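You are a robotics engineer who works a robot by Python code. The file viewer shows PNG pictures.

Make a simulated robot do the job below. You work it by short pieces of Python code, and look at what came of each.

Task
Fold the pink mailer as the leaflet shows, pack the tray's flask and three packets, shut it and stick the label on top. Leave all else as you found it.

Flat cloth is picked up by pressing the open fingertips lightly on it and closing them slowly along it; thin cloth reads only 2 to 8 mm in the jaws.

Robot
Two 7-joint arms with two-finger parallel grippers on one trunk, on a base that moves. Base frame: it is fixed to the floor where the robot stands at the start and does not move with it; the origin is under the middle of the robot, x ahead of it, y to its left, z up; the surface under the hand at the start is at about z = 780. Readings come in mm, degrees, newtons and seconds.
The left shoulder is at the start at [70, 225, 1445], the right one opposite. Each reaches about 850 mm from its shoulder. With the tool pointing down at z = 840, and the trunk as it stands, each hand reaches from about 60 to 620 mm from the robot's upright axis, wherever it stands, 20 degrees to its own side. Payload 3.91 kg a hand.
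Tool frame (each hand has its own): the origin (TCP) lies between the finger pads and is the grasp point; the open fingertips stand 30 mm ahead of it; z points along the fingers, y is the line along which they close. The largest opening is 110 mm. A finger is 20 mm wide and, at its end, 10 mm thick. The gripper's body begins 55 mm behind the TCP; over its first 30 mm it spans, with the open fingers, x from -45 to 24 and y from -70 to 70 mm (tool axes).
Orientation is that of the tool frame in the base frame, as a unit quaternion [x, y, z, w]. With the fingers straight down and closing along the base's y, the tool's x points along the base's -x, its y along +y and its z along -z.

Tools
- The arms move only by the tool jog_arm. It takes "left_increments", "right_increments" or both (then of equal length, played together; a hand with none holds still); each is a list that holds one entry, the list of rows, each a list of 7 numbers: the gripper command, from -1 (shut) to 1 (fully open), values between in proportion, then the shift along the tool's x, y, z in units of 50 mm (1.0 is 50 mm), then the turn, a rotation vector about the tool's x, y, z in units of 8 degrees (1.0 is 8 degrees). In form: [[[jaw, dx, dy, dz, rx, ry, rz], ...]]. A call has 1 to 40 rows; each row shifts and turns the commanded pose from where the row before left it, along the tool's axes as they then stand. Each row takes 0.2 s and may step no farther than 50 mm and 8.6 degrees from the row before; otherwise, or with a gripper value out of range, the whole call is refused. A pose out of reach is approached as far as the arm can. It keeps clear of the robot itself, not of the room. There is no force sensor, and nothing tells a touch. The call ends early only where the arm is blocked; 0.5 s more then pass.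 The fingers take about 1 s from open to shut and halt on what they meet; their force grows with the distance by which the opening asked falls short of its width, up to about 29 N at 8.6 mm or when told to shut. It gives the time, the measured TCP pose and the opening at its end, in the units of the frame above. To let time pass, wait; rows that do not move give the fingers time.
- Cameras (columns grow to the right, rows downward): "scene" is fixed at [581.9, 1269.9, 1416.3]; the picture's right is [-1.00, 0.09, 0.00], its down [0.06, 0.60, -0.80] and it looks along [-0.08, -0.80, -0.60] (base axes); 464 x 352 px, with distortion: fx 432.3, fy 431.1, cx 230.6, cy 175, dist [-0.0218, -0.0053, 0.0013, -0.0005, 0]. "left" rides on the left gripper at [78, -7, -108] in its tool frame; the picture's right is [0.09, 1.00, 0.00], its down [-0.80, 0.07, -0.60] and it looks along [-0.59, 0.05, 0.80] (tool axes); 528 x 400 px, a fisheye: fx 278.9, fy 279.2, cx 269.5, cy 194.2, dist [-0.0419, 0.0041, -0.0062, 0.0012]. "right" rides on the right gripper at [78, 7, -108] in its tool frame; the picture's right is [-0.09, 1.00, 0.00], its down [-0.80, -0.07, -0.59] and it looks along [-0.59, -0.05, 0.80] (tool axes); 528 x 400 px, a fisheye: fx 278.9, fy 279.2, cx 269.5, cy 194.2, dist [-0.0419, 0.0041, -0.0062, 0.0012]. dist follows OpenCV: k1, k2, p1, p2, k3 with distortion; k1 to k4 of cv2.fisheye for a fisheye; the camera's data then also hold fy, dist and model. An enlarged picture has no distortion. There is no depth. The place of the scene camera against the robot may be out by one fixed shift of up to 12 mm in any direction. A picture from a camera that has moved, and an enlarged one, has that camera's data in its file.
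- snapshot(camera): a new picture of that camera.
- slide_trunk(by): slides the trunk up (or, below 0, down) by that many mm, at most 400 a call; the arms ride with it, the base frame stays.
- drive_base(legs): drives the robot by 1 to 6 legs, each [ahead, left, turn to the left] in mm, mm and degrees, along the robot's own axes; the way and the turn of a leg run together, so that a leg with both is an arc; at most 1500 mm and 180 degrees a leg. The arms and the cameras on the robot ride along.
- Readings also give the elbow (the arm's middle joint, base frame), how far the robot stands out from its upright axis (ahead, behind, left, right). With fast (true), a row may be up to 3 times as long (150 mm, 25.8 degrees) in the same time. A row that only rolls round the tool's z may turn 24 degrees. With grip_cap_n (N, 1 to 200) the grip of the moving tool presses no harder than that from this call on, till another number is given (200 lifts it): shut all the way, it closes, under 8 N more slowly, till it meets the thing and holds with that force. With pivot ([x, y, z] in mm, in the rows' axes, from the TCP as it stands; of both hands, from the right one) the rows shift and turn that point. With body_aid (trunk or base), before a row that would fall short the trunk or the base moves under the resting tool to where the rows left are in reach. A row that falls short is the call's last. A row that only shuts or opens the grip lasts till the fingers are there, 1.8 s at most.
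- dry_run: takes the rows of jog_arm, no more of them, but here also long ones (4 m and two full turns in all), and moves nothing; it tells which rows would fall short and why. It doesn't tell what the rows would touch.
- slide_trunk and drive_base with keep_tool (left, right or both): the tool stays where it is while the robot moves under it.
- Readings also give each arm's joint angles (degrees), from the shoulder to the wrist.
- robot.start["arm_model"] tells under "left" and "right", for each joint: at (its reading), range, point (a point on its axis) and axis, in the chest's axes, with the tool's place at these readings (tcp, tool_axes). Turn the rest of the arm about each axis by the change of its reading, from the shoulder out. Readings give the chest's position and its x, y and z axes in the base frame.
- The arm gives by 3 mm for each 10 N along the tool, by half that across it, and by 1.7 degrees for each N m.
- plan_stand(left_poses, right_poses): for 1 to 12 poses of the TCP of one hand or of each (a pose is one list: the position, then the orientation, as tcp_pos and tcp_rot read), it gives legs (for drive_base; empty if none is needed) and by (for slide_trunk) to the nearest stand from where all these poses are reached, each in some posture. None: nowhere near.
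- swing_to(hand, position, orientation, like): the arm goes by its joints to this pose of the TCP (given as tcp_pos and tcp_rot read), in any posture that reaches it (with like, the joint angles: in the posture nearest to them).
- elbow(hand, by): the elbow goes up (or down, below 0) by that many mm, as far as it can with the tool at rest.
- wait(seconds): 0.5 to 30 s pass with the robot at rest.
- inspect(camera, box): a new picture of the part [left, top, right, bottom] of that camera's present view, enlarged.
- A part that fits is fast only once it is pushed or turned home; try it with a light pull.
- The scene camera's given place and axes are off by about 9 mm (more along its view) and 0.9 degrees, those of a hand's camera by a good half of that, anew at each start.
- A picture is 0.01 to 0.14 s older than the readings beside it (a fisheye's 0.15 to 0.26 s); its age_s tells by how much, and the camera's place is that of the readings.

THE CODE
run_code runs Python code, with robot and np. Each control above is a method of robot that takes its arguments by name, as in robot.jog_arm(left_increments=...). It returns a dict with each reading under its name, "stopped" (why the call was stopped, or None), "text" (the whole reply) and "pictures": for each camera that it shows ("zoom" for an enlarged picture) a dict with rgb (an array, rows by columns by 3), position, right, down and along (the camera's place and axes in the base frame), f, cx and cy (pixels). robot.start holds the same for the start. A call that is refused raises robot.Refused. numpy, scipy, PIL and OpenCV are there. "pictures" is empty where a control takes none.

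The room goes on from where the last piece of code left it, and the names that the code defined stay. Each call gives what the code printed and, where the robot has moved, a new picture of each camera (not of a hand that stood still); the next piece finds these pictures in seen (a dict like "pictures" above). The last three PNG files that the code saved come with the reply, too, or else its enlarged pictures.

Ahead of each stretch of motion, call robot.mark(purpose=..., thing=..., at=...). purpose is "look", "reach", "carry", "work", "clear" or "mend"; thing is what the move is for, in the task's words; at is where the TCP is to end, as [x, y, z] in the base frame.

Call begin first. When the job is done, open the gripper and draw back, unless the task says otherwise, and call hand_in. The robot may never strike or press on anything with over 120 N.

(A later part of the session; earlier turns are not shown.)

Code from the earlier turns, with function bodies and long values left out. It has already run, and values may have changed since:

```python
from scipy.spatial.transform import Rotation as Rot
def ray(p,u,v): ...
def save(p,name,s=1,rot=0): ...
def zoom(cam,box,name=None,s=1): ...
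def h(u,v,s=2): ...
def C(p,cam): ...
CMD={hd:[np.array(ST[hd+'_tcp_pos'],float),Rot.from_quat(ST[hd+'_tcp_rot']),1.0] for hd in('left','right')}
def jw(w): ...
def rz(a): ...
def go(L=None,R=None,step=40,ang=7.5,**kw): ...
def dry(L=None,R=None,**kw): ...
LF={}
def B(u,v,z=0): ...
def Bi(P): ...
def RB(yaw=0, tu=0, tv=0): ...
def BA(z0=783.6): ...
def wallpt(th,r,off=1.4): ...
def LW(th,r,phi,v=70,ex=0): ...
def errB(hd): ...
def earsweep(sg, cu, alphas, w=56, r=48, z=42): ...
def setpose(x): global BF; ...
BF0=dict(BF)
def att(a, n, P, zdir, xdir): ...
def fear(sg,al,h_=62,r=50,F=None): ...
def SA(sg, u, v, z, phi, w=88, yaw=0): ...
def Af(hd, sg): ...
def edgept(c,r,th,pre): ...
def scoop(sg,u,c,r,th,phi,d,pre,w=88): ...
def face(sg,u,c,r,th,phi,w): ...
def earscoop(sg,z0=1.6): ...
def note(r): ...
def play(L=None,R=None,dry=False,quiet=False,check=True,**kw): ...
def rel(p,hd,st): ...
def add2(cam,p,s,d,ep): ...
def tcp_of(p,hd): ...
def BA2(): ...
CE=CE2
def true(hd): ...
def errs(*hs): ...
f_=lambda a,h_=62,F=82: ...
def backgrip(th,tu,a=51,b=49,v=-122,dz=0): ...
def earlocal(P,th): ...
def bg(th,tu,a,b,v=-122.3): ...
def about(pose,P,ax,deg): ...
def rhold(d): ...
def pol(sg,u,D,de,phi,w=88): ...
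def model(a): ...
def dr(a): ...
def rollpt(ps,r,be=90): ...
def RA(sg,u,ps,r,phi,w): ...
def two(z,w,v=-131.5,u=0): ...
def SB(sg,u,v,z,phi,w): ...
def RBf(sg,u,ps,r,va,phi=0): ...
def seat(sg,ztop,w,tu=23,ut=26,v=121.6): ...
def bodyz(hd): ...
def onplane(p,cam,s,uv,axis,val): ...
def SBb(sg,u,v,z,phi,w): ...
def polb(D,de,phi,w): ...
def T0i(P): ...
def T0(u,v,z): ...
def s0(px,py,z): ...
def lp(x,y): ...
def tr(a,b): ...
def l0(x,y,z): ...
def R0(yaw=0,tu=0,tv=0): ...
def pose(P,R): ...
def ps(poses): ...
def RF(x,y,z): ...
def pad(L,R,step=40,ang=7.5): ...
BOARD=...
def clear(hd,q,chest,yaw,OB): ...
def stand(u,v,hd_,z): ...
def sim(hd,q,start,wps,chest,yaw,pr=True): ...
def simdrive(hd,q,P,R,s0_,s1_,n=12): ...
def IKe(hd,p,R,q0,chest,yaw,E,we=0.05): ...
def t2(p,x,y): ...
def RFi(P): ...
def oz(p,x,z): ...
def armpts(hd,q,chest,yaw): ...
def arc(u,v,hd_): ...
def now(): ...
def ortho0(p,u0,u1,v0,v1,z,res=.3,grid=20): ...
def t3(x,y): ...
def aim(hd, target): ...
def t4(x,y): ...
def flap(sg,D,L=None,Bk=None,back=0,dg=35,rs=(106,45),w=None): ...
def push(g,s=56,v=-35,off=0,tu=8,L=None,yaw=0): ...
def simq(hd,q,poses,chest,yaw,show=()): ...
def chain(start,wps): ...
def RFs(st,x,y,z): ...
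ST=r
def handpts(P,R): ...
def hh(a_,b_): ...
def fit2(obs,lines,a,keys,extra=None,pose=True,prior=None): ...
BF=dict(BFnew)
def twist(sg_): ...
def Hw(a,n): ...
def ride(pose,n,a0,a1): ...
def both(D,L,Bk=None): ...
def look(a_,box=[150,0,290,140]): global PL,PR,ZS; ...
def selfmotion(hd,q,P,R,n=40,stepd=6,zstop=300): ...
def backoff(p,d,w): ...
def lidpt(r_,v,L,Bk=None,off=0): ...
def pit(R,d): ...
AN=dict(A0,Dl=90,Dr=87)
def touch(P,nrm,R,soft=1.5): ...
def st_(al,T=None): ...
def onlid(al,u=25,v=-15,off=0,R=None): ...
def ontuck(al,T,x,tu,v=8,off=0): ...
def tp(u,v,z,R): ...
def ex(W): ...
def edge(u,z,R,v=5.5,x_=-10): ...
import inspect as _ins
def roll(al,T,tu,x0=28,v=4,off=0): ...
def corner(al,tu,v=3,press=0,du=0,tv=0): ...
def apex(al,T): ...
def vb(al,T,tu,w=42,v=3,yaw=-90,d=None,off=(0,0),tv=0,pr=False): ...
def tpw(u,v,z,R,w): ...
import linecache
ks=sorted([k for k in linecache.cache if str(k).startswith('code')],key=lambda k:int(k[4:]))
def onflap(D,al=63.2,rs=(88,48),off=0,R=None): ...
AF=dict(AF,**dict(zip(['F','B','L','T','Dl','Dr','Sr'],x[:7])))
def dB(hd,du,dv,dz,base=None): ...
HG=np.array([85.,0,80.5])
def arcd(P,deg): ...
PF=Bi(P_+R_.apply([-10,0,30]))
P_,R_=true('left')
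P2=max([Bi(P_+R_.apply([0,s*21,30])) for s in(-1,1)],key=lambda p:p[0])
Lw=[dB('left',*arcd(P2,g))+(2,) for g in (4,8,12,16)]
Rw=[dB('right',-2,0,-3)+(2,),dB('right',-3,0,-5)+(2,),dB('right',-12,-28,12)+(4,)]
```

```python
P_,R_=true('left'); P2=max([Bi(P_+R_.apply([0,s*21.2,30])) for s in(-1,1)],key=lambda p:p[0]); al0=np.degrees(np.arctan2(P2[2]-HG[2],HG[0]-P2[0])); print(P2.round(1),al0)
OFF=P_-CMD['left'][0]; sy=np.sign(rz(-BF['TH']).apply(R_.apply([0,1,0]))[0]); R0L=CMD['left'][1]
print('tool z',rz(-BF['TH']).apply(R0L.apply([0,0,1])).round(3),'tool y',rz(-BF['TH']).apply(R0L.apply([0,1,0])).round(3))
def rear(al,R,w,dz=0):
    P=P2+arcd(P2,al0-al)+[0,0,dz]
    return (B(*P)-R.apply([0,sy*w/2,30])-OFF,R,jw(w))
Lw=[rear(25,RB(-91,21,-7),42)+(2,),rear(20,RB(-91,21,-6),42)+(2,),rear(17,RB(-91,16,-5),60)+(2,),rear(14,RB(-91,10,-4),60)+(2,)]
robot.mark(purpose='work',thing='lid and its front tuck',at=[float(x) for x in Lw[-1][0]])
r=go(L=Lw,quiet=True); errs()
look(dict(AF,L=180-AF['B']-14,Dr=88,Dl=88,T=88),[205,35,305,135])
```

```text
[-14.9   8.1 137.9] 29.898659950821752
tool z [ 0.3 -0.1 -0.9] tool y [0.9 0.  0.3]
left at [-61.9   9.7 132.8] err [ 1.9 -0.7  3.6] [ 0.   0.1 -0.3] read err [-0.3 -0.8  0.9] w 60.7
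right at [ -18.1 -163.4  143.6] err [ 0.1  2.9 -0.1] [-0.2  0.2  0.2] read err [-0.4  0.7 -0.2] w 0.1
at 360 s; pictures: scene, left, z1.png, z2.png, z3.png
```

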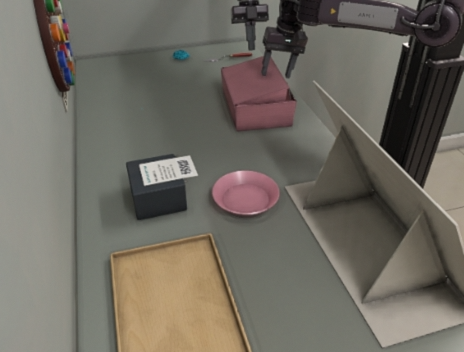

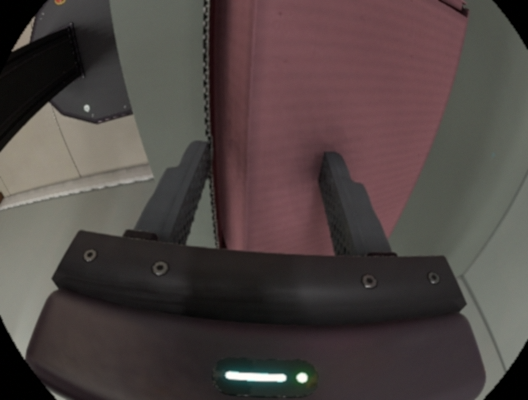

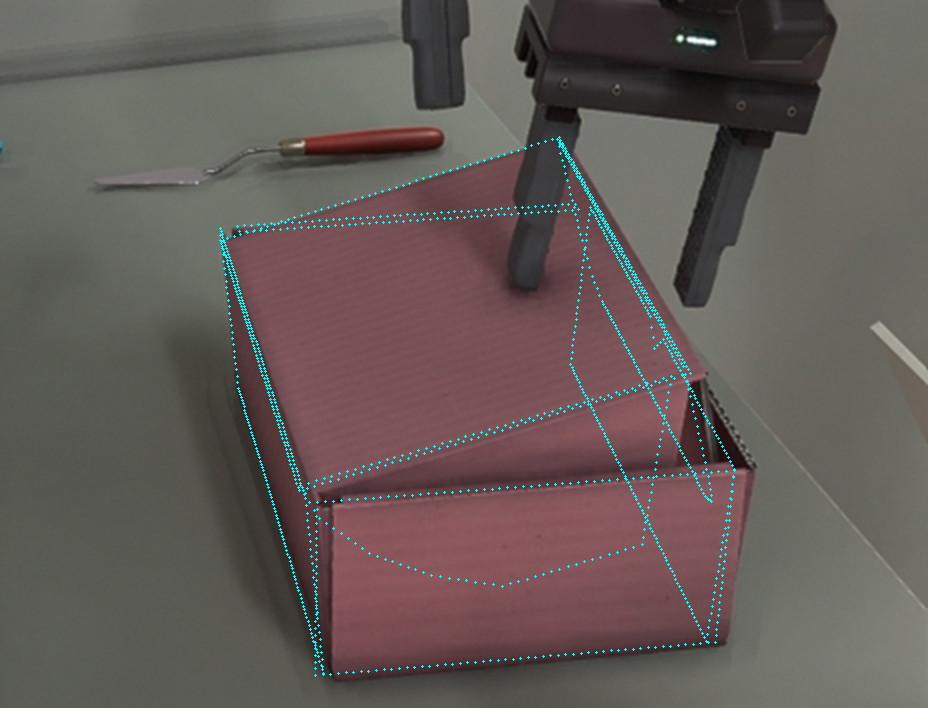

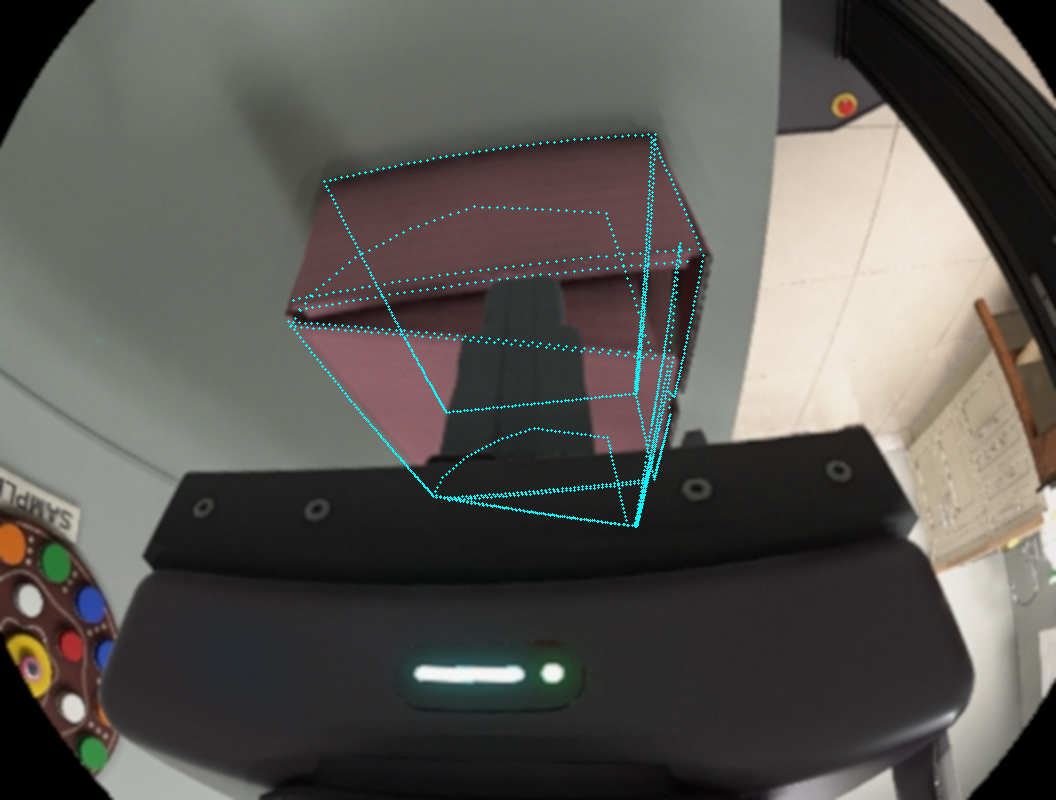

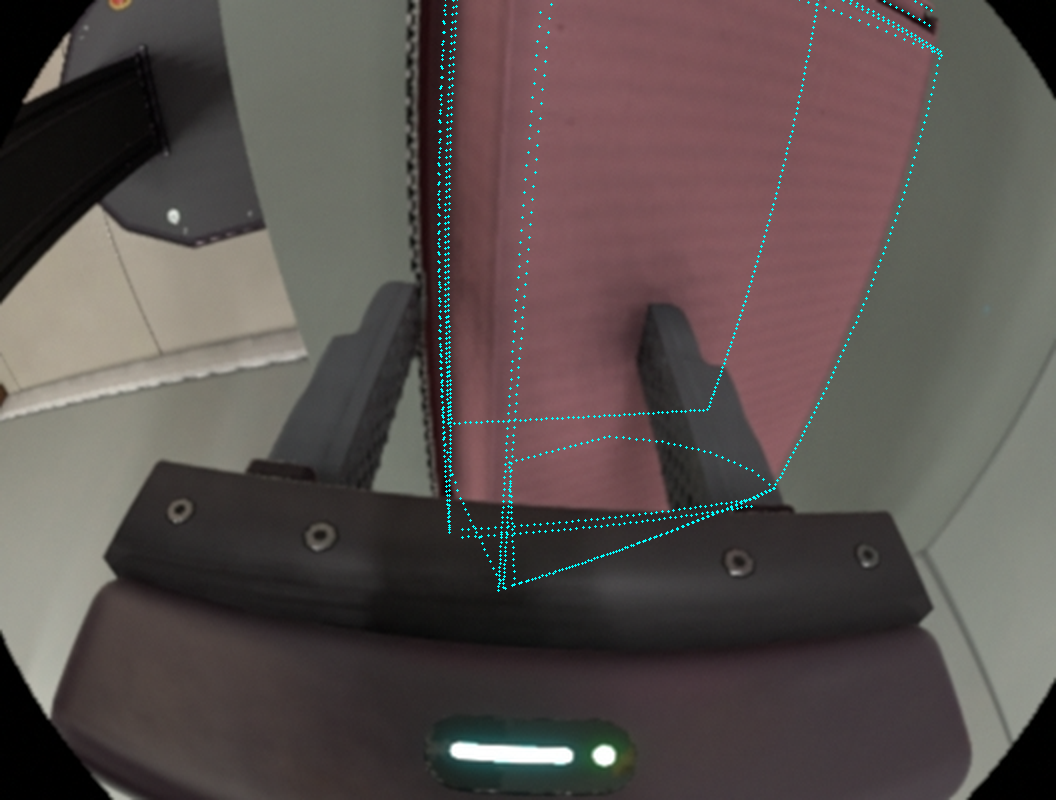

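```python
Lw=[rear(9,RB(-91,4,-2),60)+(2,),rear(4,RB(-91,0,0),60)+(2,),rear(0.3,RB(-91,-3,0),60)+(2,)]
print(dry(L=Lw)['text'][:200])
robot.mark(purpose='work',thing='lid',at=[float(x) for x in Lw[-1][0]])
r=go(L=Lw,quiet=True); errs()
P_,R_=true('left'); print([Bi(P_+R_.apply([0,s*30,30])).round(1) for s in(-1,1)])
ZS=zoom('scene',[205,45,305,135],'a.png',2); PR=robot.snapshot(camera='right')['pictures']['right']; save(PR,'b.png',2); PL=robot.snapshot(camera='left')['pictures']['left']; save(PL,'c.png',2)
```

```text
every row is in reach
left at [-58.4   7.9 112.2] err [ 2.5 -0.8  2.9] [-0.   0.1  0.1] read err [-0.  -1.1  1.8] w 60.4
right at [ -18.4 -163.5  143.6] err [-0.2  2.7 -0.1] [-0.1  0.2  0.2] read err [-0.7  0.5 -0.1] w 0.1
[array([-90. ,   8.4,  83.8]), array([-30.1,   7.4,  80.6])]
at 362 s; pictures: scene, left, a.png, b.png, c.png
```

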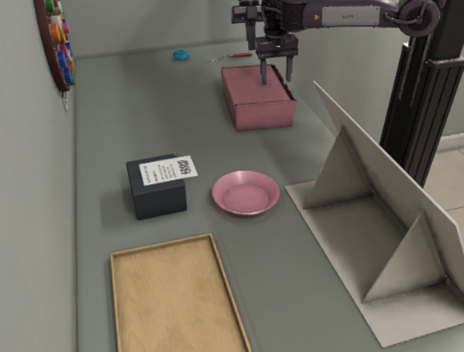

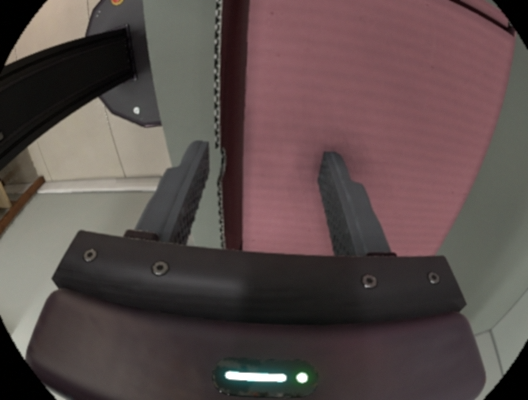

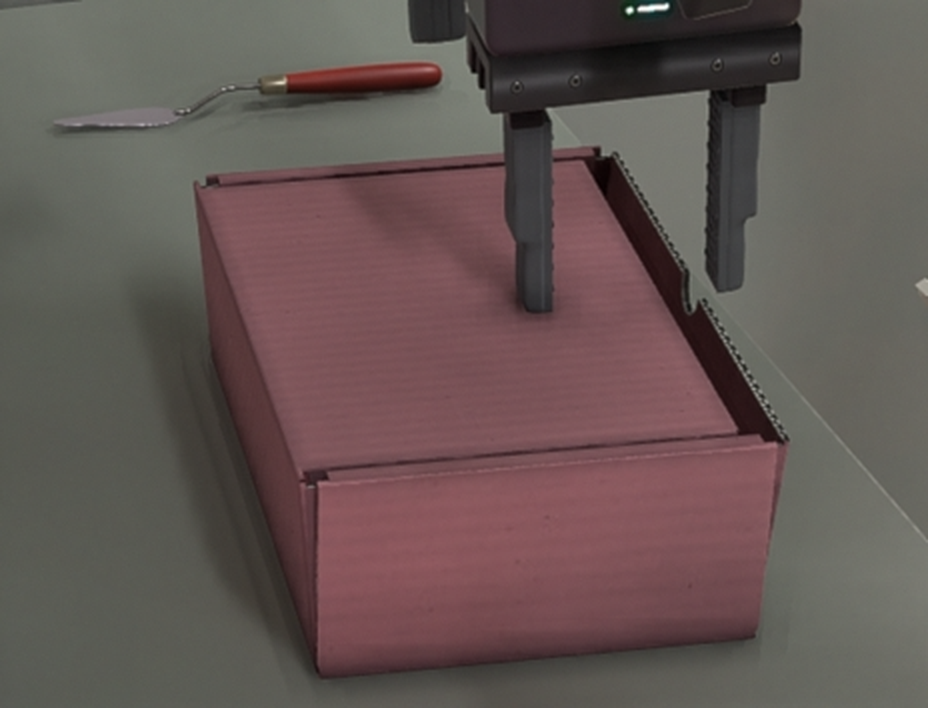

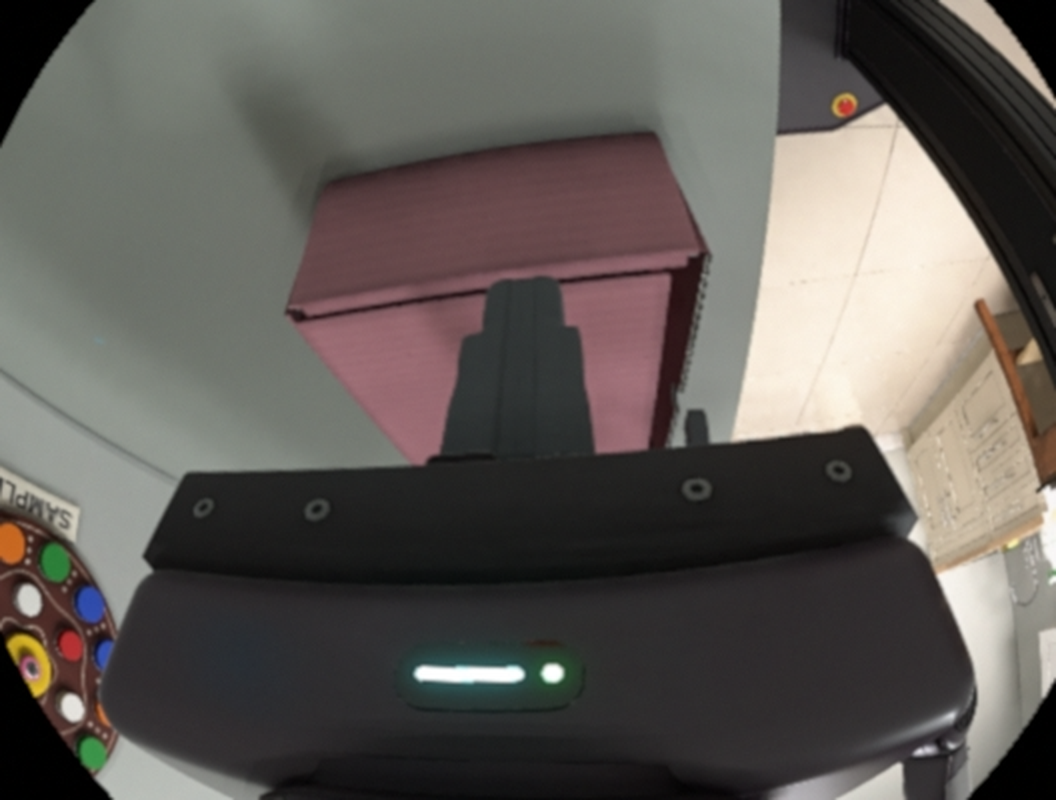

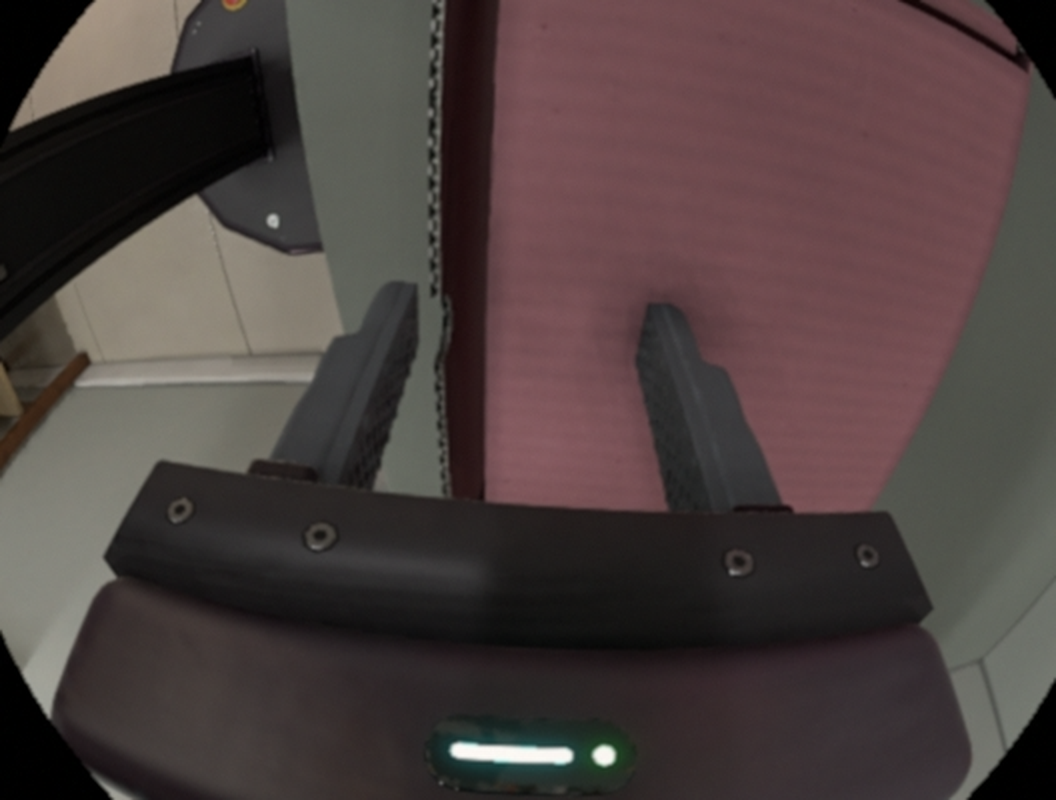

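```python
ZL=zoom('scene',[115,140,215,225],'a.png',2)
ZL2=zoom('scene',[160,148,205,188],'b.png',2)
PS=robot.snapshot(camera='scene')['pictures']['scene']; save(PS,'c.png',2)
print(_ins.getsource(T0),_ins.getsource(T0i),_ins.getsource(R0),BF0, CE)
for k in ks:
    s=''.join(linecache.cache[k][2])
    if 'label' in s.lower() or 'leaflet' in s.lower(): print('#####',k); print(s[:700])
```

```text
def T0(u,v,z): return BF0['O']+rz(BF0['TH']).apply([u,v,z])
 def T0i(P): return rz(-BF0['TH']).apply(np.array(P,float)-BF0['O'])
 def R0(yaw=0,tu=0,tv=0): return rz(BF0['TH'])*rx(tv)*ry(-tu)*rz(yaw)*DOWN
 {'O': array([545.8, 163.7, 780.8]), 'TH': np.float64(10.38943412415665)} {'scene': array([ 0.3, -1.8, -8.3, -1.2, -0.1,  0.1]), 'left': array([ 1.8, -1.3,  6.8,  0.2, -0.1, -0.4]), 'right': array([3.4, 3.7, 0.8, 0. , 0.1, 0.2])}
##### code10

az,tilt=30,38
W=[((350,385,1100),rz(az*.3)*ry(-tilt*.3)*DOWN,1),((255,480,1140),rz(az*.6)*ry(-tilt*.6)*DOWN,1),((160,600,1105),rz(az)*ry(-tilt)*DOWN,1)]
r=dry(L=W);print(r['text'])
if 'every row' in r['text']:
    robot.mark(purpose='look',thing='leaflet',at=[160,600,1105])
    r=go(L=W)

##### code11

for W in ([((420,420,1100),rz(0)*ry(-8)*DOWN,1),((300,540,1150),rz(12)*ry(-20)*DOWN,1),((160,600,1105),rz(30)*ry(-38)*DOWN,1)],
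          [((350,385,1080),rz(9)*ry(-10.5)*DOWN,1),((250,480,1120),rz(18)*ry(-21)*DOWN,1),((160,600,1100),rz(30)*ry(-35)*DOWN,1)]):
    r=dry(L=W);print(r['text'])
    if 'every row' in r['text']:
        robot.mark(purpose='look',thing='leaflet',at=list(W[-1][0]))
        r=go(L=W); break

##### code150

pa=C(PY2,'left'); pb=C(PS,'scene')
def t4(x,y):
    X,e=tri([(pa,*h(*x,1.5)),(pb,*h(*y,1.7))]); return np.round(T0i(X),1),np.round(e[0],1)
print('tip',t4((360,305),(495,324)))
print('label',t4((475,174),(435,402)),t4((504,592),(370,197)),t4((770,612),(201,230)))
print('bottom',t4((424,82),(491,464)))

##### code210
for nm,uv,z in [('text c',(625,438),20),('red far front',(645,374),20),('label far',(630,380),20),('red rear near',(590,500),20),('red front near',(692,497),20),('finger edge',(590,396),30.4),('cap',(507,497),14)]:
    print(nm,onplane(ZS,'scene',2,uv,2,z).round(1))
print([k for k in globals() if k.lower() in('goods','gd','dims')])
at 362 s; pictures: a.png, b.png, c.png
```

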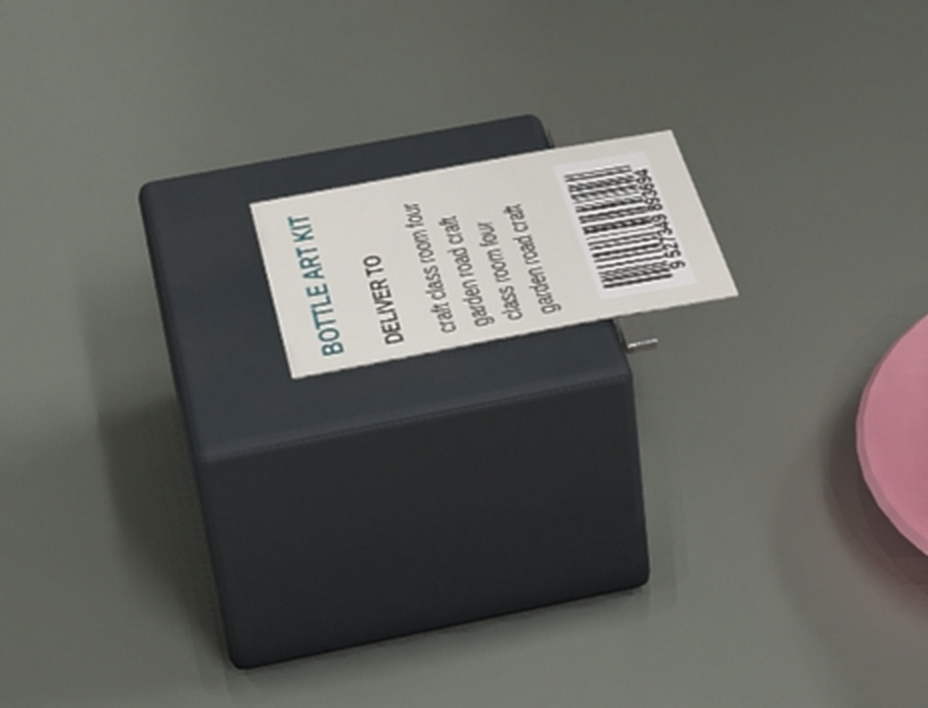

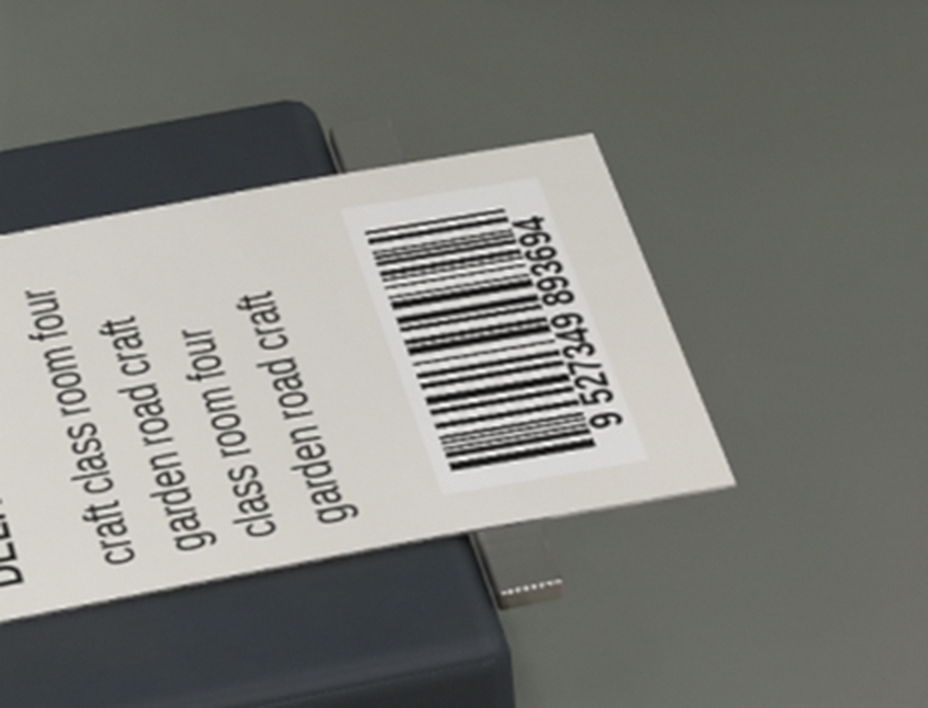

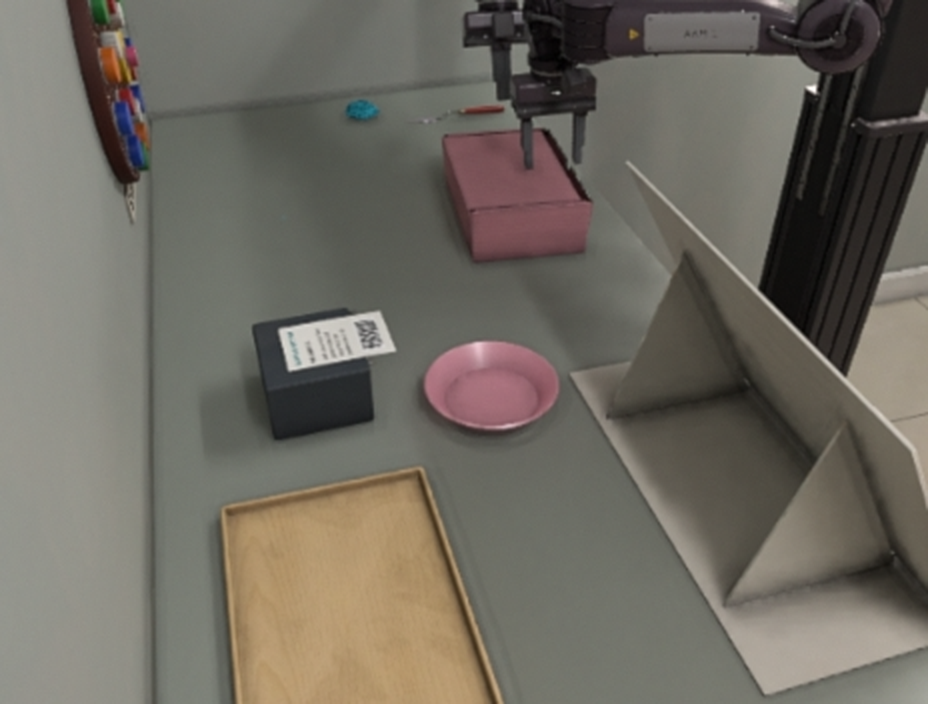

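```python
q=C(ZL,'scene'); q2=C(ZL2,'scene')
def onz0(q,uv,z,s=2):
    d=ray(q,*h(*uv,s)); o=np.array(q['position']); return T0i(o+d*(BF0['O'][2]+z-o[2])/d[2])
LC=np.array([onz0(q,uv,72.5) for uv in [(671,129),(738,295),(292,379),(250,205)]]); print(LC.round(1))
print('len',np.linalg.norm(LC[0]-LC[3]),np.linalg.norm(LC[1]-LC[2]),'w',np.linalg.norm(LC[0]-LC[1]),np.linalg.norm(LC[2]-LC[3]),'dir',np.degrees(np.arctan2(*(LC[3]-LC[0])[1::-1])),np.degrees(np.arctan2(*(LC[2]-LC[1])[1::-1])))
print('top',[onz0(q,uv,72).round(1) for uv in [(540,114),(632,372),(197,458),(139,186)]])
print('bottom',[onz0(q,uv,0).round(1) for uv in [(649,583),(232,668)]])
print('bar',[onz0(q2,uv,71).round(1) for uv in [(562,579),(500,592),(394,118),(331,127)]])
print('bowl',[onz0(C(PS,'scene'),uv,32).round(1) for uv in [(424,385),(560,385),(490,342),(495,431)]])
print('board',BOARD.shape,T0i(BOARD).min(0).round(),T0i(BOARD).max(0).round())
a_=dict(AF,L=180-AF['B']+0,T=88,Dl=88,Dr=88)
obs=[(ZS,'scene',2,(320,677),'Sl',81,125.5),(ZS,'scene',2,(754,636),'Sl',-81,125.5),(ZS,'scene',2,(317,485),'Sl',81,204),(ZS,'scene',2,(777,445),'Sl',-81,204),(ZS,'scene',2,(787,440),'F',-156,123),(ZS,'scene',2,(615,154),'F',-156,-123),
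     (ZS,'scene',2,(197,185),'B',157.5,-123),(ZS,'scene',2,(584,161),'L',312,-114),(ZS,'scene',2,(738,432),'L',312,114),
     (PR,'right',2,(326,184),'Sr',81,-125.5),(PR,'right',2,(654,133),'Sr',-81,-125.5),(PR,'right',2,(707,254),'F',-156,-123),(PR,'right',2,(669,273),'L',312,-114),(PR,'right',2,(289,313),'B',157.5,-123),(PL,'left',2,(1026,66),'B',157.5,123)]
lines=[(PL,'left',2,[(496,20),(489,250),(484,480)],'L',(313.4,-100,0),(313.4,100,0)),(PL,'left',2,[(437,20),(433,200),(444,470)],'F',(-156,123,1.4),(-156,-123,1.4))]
x=fit2(obs,lines,a_,['F','B','L'],prior={'B':.5})
print('alpha',180-x[1]-x[2])
```

```text
[[109.8 294.   72.5]
 [107.9 370.6  72.5]
 [222.1 373.4  72.5]
 [224.1 297.4  72.5]]
len 114.37525037902594 114.23767127446904 w 76.69552768450306 75.9653838038812 dir 1.7246238796535434 1.358729549006146
top [array([142.8, 276.5,  72. ]), array([139.9, 393.2,  72. ]), array([247.9, 396.7,  72. ]), array([251.7, 280. ,  72. ])]
bottom [array([140.2, 392.7,   0. ]), array([249., 395.,   0.])]
bar [array([131.3, 381.1,  71. ]), array([138.9, 381.5,  71. ]), array([133.5, 282.2,  71. ]), array([141.7, 282. ,  71. ])]
bowl [array([ 82.5, 386.6,  32. ]), array([-59.7, 427.1,  32. ]), array([ -9.2, 332.9,  32. ]), array([ 30.1, 476.9,  32. ])]
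board (336, 3) [-290.  375.    0.] [-95. 795. 268.]
{'F': 85.3, 'B': 85.2, 'L': 94.8, 'du': -3.2, 'dv': 1.2, 'dth': 0.8} res [ -7.  -3.   2.  -3.  -1.  -4.   1.  -3.  -4.   1.  -4.  -3.   1.  -8.
  -4.   1.  -4.  -0.  -0.   2.   7.   2.   3.   1.   1.   1.  -3.   1.
   5. -13.   0.   3.   0.  -2.  -1.  -1.   0.]
alpha 0.05534771669698557
at 362 s; pictures: none, as the robot has not moved
```

```python
setpose(x); AN.update(F=x[0],B=x[1]); AF.update(F=x[0],B=x[1],L=x[2],T=88,Dl=88,Dr=88)
def RL(th,psi,dr):
    t,p=np.radians([th,psi]); e1=np.array([np.cos(t),0,-np.sin(t)]); e2=np.array([0,1.,0]); n=np.array([np.sin(t),0,np.cos(t)])
    z=e1*np.cos(p)+e2*np.sin(p); return rz(dr)*Rot.from_matrix(np.stack([np.cross(n,z),n,z],1))
DP=BF0['TH']+1.5; DB=BF['TH']
def tipw(P,R,w): return (np.array(P)-R.apply([0,0,30]),R,-1 if w<=0 else jw(w))
for th,psi in [(28,12),(28,20),(32,16),(25,28)]:
    print('---',th,psi)
    W=[dB('left',0,0,40),tipw(T0(-100,130,160),RL(65,psi/2,DP-3),34),tipw(T0(0,265,125),RL(40,psi,DP),34),tipw(T0(80,320,86),RL(th,psi,DP),34),tipw(T0(126,332,77.5),RL(th,psi,DP),34)]
    W2=[tipw(T0(90,320,150),RL(th,psi,DP),0),tipw(T0(-40,180,190),RL(38,psi,DP-3),0),tipw(B(-15,-21,170),RL(45,psi,DB),0),tipw(B(-33,-21,90),RL(40,psi,DB),0)]
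    sim('left',ST['left_joint angles'],CMD['left'],W+W2,*now())
    print(dry(L=W)['text'][:250])
```

```text
{'O': array([402.4, 135.7, 780.5]), 'TH': np.float64(4.082429996240244)}
--- 28 12
[-202.   13.  149.] q [   4.  -11.  -28.   85.  -42. -100.  -28.] err 0.0 elb [-469.  218.  330.] board 257/3 lid 176/4
[-113.  127.  187.] q [ 15.  20. -44. 102. -34. -83. -12.] err 0.0 elb [-420.  376.  349.] board 154/3 lid 136/4
[-22. 258. 144.] q [ 42.  41. -90.  89.  16. -60. -11.] err 0.0 elb [-350.  466.  442.] board 42/3 lid 94/4
[ 54. 313. 100.] q [ 43.  30. -97.  59.  27. -41.  -7.] err 0.0 elb [-329.  420.  423.] board 21/1 lid 89/4
[100. 325.  91.] q [ 44.  22. -94.  43.  21. -33.  -3.] err 0.0 elb [-311.  382.  417.] board 12/1 lid 94/2
[ 64. 313. 164.] q [ 48.  38. -94.  73.  23. -47. -10.] err 0.0 elb [-328.  455.  453.] board 13/1 lid 93/2
[-63. 174. 208.] q [  50.   37. -101.  102.   28.  -75.  -18.] err 0.0 elb [-320.  449.  456.] board 46/3 lid 79/4
[-185.  -25.  190.] q [  47.    5. -110.   92.   28.  -94.  -14.] err 0.0 elb [-293.  292.  411.] board 153/3 lid 145/4
[-204.  -23.  109.] q [  44.   -2. -123.   77.   32.  -87.   -4.] err 0.0 elb [-309.  261.  397.] board 181/0 lid 239/4
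every row is in reach
--- 28 20
[-202.   13.  149.] q [   4.  -11.  -28.   85.  -42. -100.  -28.] err 0.0 elb [-469.  218.  330.] board 257/3 lid 176/4
[-113.  125.  187.] q [ 18.  20. -48. 100. -35. -87.  -8.] err 0.0 elb [-406.  371.  352.] board 165/3 lid 134/4
[-21. 254. 143.] q [  51.   35. -100.   86.    4.  -71.    6.] err 0.0 elb [-314.  443.  457.] board 61/3 lid 82/4
[ 55. 309.  99.] q [  52.   25. -112.   57.   18.  -55.   11.] err 0.0 elb [-294.  396.  443.] board 39/1 lid 74/4
[101. 321.  91.] q [  51.   17. -108.   39.   12.  -45.   14.] err 0.0 elb [-287.  356.  431.] board 34/1 lid 72/2
[ 65. 309. 163.] q [  58.   33. -109.   71.   14.  -60.    8.] err 0.0 elb [-290.  432.  478.] board 31/1 lid 74/2
[-62. 170. 207.] q [  55.   32. -103.   99.    8.  -85.    2.] err 0.0 elb [-296.  426.  464.] board 56/3 lid 65/4
[-184.  -29.  190.] q [  44.    1. -103.   87.    7. -101.    2.] err 0.0 elb [-301.  270.  403.] board 163/1 lid 139/4
[-204.  -27.  108.] q [  42.   -5. -117.   72.   11.  -94.   12.] err 0.0 elb [-316.  240.  394.] board 191/0 lid 236/4
every row is in reach
--- 32 16
[-202.   13.  149.] q [   4.  -11.  -28.   85.  -42. -100.  -28.] err 0.0 elb [-469.  218.  330.] board 257/3 lid 176/4
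[-113.  126.  187.] q [ 17.  20. -46. 101. -34. -85. -10.] err 0.0 elb [-413.  374.  351.] board 159/3 lid 135/4
[-22. 256. 144.] q [ 48.  38. -97.  87.  11. -66.  -2.] err 0.0 elb [-329.  456.  453.] board 51/3 lid 88/4
[ 56. 311. 101.] q [  48.   30. -101.   61.   17.  -49.    1.] err 0.0 elb [-311.  417.  438.] board 29/1 lid 80/4
[102. 323.  93.] q [ 49.  22. -98.  44.  12. -40.   4.] err 0.0 elb [-297.  379.  430.] board 19/1 lid 82/2
[ 66. 311. 165.] q [ 53.  37. -98.  74.  12. -54.  -1.] err 0.0 elb [-311.  450.  468.] board 20/1 lid 83/2
[-63. 172. 208.] q [  55.   34. -104.  101.   15.  -81.   -4.] err 0.0 elb [-302.  438.  467.] board 52/3 lid 70/4
[-185.  -27.  190.] q [  46.    3. -106.   90.   14.  -98.   -3.] err 0.0 elb [-297.  283.  407.] board 162/1 lid 142/4
[-204.  -25.  108.] q [  43.   -3. -120.   75.   18.  -91.    8.] err 0.0 elb [-309.  252.  397.] board 185/0 lid 237/4
every row is in reach
--- 25 28
[-202.   13.  149.] q [   4.  -11.  -28.   85.  -42. -100.  -28.] err 0.0 elb [-469.  218.  330.] board 257/3 lid 176/4
[-112.  123.  186.] q [ 21.  18. -50.  97. -35. -91.  -5.] err 0.0 elb [-395.  363.  354.] board 177/3 lid 132/4
[-20. 250. 142.] q [ 52.  29. -98.  80.  -9. -79.  16.] err 0.0 elb [-299.  416.  451.] board 82/3 lid 70/4
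[ 56. 305.  97.] q [  54.   18. -117.   50.    8.  -64.   25.] err 0.0 elb [-280.  360.  441.] board 62/1 lid 60/4
[102. 317.  89.] q [  50.    7. -114.   25.    4.  -51.   26.] err 0.0 elb [-283.  305.  423.] board 61/1 lid 50/2
[ 66. 305. 161.] q [  61.   26. -115.   65.    4.  -69.   23.] err 0.0 elb [-270.  399.  480.] board 56/1 lid 54/2
[-61. 166. 206.] q [ 52.  26. -97.  93.  -6. -94.  11.] err 0.0 elb [-292.  400.  449.] board 71/3 lid 51/4
[-184.  -33.  188.] q [  41.   -5.  -98.   79.   -5. -107.   10.] err 0.0 elb [-314.  242.  395.] board 163/1 lid 132/4
[-203.  -31.  107.] q [  38.  -11. -112.   63.   -1.  -99.   19.] err 0.0 elb [-332.  212.  388.] board 211/0 lid 231/4
every row is in reach
at 362 s; pictures: scene
```

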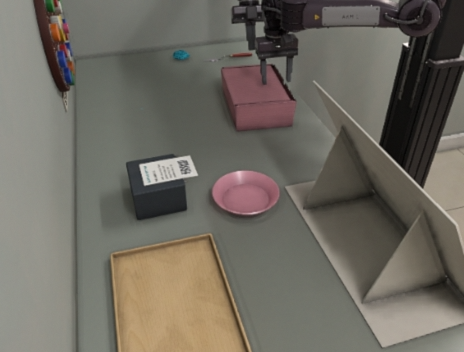

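```python
Lw=[dB('left',0,0,-5)+(3,)]
robot.mark(purpose='work',thing='lid',at=[float(x) for x in Lw[-1][0]])
r=go(L=Lw,quiet=True); errs('left')
P_,R_=true('left'); print([Bi(P_+R_.apply([0,s*30,30])).round(1) for s in(-1,1)])
ZS=zoom('scene',[205,45,305,135],'a.png',2)
```

```text
left at [-56.1   7.6 108.2] err [ 1.4 -0.7  3.9] [0.  0.1 0. ] read err [ 0.2 -0.3  3.3] w 60.0
[array([-87.7,   8.6,  79.8]), array([-27.8,   6.7,  76.7])]
at 363 s; pictures: scene, a.png
```

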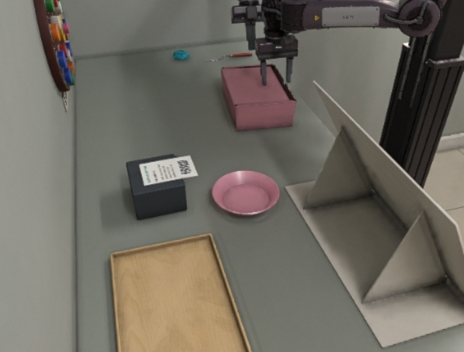

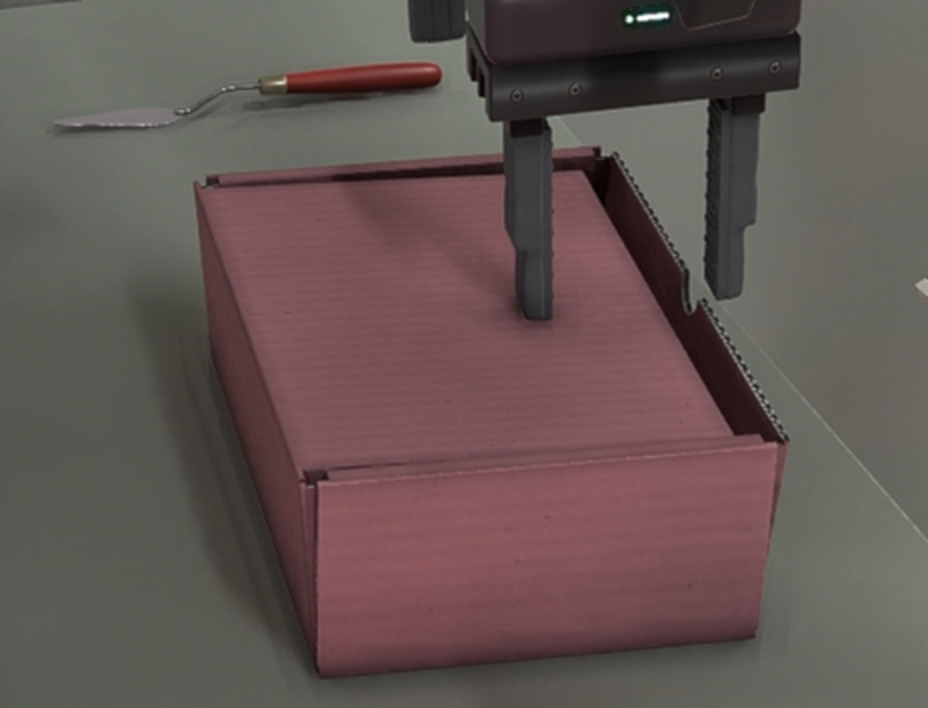

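```python
TH_,PSI=27,24
W=[dB('left',0,3,22)+(1,),tipw(T0(-165,55,135),RL(82,5,DB+2),40)]
robot.mark(purpose='clear',thing='lid',at=[float(x) for x in W[-1][0]])
r=go(L=W,quiet=True); errs('left')
ZS=zoom('scene',[205,45,305,135],'a.png',2); PR=robot.snapshot(camera='right')['pictures']['right']; save(PR,'b.png',2); PL=robot.snapshot(camera='left')['pictures']['left']; save(PL,'c.png',2)
```

```text
left at [-27.   51.8 168.5] err [2.1 0.3 3.6] [0.  0.1 0.1] read err [ 1.6 -0.6  2.8] w 40.1
at 365 s; pictures: scene, left, a.png, b.png, c.png
```

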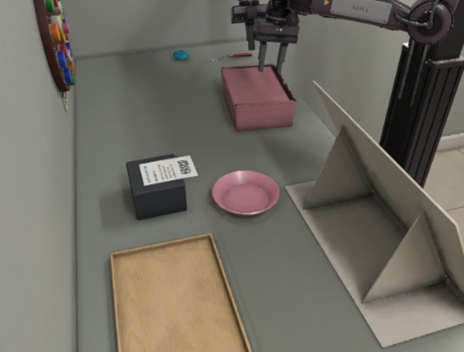

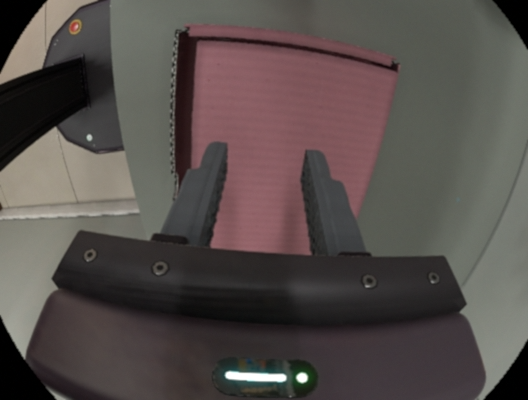

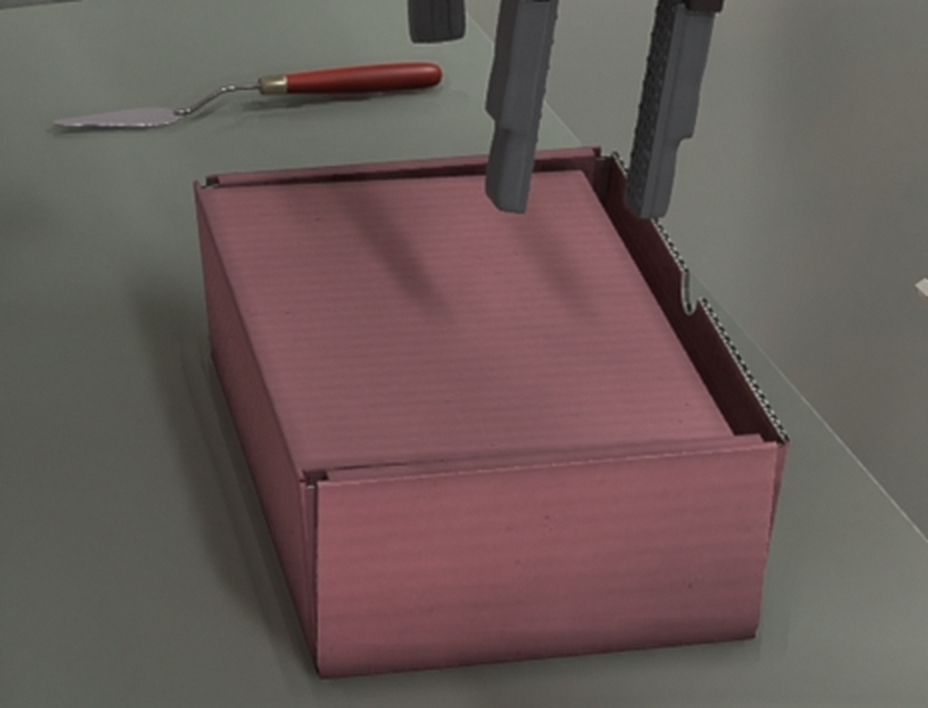

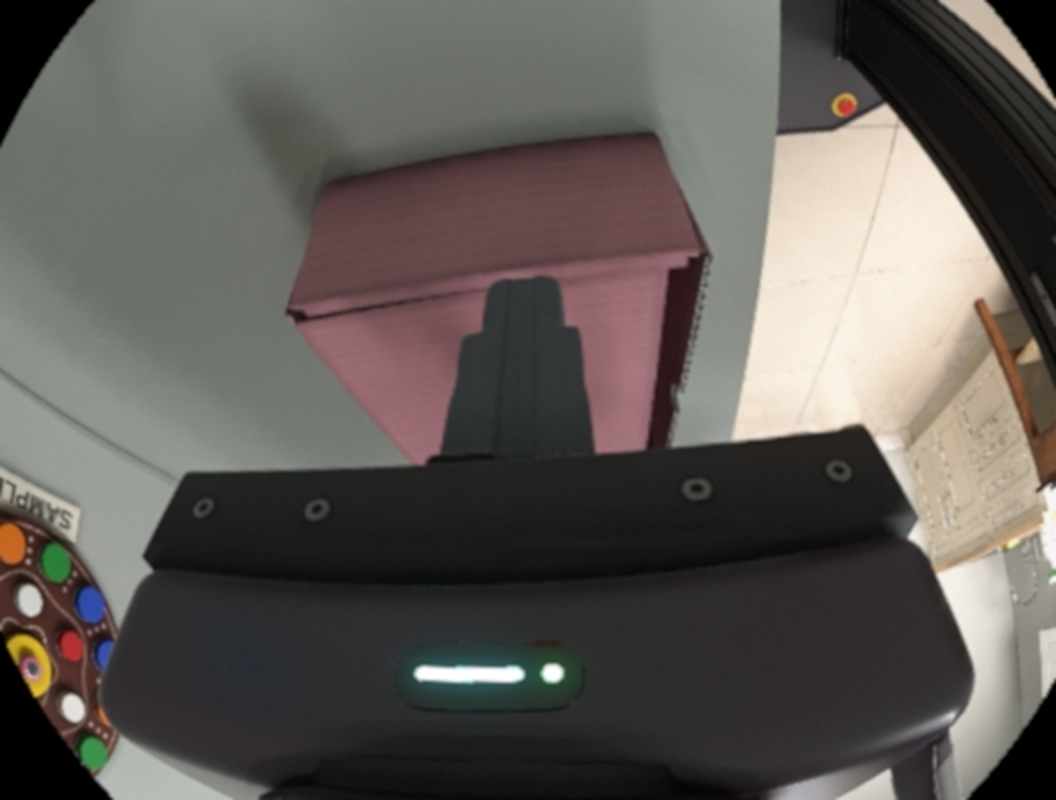

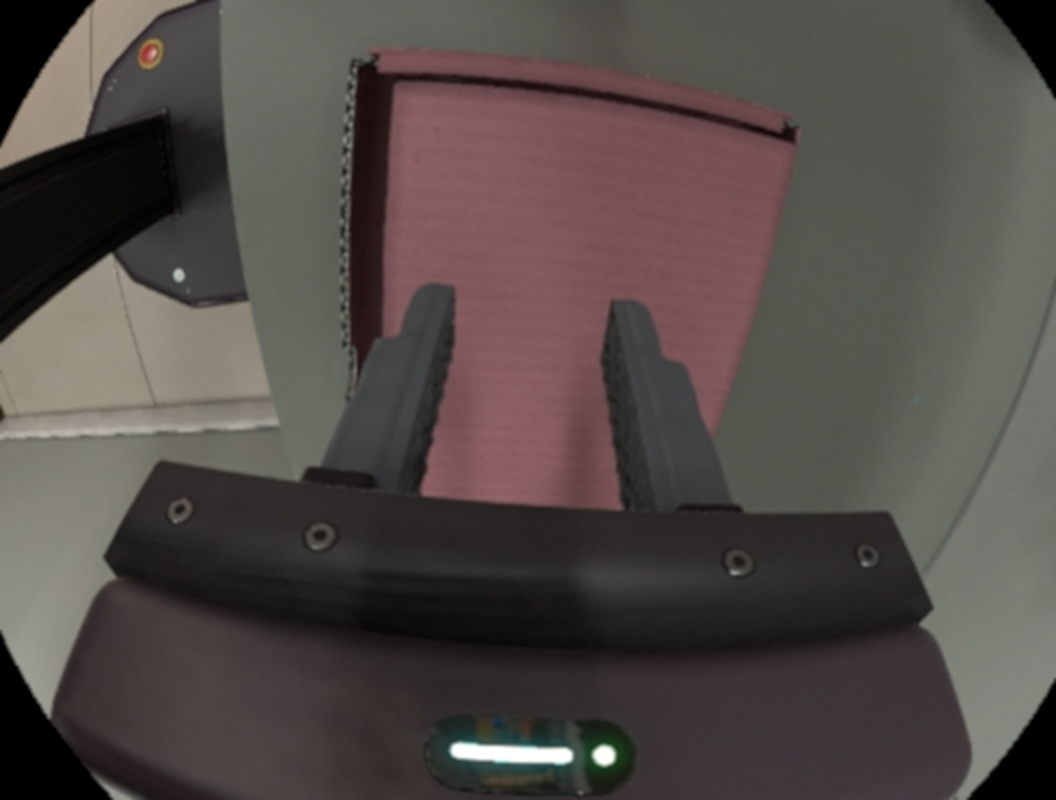

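```python
import os
print(sorted(os.listdir('.')))
def ispic(v): return isinstance(v,dict) and 'rgb' in v
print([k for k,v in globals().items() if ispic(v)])
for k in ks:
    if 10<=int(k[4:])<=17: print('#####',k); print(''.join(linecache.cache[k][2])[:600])
```

```text
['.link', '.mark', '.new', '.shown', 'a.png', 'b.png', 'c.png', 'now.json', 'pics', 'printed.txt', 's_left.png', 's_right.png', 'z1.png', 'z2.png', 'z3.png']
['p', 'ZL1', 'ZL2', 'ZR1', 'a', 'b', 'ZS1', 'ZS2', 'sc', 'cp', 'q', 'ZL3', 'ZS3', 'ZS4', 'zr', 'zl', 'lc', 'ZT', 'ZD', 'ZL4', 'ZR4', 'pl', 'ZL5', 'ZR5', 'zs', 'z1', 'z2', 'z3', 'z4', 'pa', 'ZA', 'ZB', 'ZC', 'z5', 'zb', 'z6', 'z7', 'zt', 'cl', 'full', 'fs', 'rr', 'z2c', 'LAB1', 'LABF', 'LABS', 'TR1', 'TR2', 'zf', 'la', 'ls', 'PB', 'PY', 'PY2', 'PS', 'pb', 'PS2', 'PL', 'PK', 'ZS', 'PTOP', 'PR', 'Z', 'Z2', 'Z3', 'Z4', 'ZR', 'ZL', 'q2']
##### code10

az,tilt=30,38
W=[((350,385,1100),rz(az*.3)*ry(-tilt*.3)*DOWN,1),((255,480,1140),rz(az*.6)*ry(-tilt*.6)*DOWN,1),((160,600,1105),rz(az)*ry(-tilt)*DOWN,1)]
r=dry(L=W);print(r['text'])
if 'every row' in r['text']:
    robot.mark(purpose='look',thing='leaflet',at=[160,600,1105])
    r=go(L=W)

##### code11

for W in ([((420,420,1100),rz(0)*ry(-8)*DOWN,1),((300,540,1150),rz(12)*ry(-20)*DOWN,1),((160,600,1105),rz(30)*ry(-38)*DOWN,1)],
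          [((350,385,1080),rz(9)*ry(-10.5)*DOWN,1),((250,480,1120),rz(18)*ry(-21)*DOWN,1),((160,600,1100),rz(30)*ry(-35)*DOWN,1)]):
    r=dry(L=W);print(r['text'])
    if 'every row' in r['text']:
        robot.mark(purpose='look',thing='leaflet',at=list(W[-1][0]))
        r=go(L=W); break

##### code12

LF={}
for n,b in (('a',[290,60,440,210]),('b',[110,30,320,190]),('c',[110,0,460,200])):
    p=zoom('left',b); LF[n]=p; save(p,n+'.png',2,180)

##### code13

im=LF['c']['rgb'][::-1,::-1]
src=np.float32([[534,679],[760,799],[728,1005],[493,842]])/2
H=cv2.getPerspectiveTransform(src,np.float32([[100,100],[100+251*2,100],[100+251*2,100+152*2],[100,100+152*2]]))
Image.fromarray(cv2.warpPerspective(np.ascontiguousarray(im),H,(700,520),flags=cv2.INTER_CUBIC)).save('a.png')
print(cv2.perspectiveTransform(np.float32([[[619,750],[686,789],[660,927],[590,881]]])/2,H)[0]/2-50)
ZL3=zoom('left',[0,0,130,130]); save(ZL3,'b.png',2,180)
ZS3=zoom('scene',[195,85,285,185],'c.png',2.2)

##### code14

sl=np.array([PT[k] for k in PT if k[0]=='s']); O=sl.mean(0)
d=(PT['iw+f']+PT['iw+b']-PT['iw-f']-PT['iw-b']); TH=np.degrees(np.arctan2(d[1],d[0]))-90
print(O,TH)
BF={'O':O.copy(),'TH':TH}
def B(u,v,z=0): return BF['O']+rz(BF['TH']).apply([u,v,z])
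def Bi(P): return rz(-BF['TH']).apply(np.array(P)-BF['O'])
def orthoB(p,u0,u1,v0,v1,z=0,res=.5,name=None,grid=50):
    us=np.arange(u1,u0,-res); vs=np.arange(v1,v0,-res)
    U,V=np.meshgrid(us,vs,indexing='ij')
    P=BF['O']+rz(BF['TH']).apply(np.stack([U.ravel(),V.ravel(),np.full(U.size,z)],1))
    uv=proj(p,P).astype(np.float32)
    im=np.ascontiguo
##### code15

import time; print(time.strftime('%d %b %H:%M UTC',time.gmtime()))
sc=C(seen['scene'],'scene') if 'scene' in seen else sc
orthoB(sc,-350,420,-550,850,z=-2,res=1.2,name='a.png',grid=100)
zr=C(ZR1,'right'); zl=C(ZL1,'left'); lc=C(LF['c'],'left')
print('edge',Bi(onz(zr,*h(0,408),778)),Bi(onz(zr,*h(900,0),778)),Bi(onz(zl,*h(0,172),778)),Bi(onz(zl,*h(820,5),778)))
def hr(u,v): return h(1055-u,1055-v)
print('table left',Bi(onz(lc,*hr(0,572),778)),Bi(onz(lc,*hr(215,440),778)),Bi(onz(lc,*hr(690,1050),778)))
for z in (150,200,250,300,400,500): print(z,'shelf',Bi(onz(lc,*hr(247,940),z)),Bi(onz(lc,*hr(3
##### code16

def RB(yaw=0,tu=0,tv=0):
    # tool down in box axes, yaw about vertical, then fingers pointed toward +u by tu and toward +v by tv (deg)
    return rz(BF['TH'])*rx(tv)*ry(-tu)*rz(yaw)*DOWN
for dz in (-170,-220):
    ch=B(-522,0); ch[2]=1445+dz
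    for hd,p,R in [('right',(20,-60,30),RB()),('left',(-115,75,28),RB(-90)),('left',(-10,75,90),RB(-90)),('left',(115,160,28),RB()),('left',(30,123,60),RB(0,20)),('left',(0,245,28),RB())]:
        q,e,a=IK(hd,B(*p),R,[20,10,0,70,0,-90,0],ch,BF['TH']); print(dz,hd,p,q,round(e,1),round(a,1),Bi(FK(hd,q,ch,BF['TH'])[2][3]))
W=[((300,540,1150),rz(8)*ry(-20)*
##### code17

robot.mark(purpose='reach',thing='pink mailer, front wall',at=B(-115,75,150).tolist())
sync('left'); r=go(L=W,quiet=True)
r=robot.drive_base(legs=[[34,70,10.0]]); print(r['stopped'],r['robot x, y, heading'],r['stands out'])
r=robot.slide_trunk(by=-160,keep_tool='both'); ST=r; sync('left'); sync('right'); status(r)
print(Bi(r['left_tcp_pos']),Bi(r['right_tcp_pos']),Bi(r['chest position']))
at 365 s; pictures: none, as the robot has not moved
```

```python
save(LF['c'],'a.png',2,180); save(LF['b'],'b.png',2,180); save(LF['a'],'c.png',2,180)
```

```text
at 365 s; pictures: a.png, b.png, c.png
```

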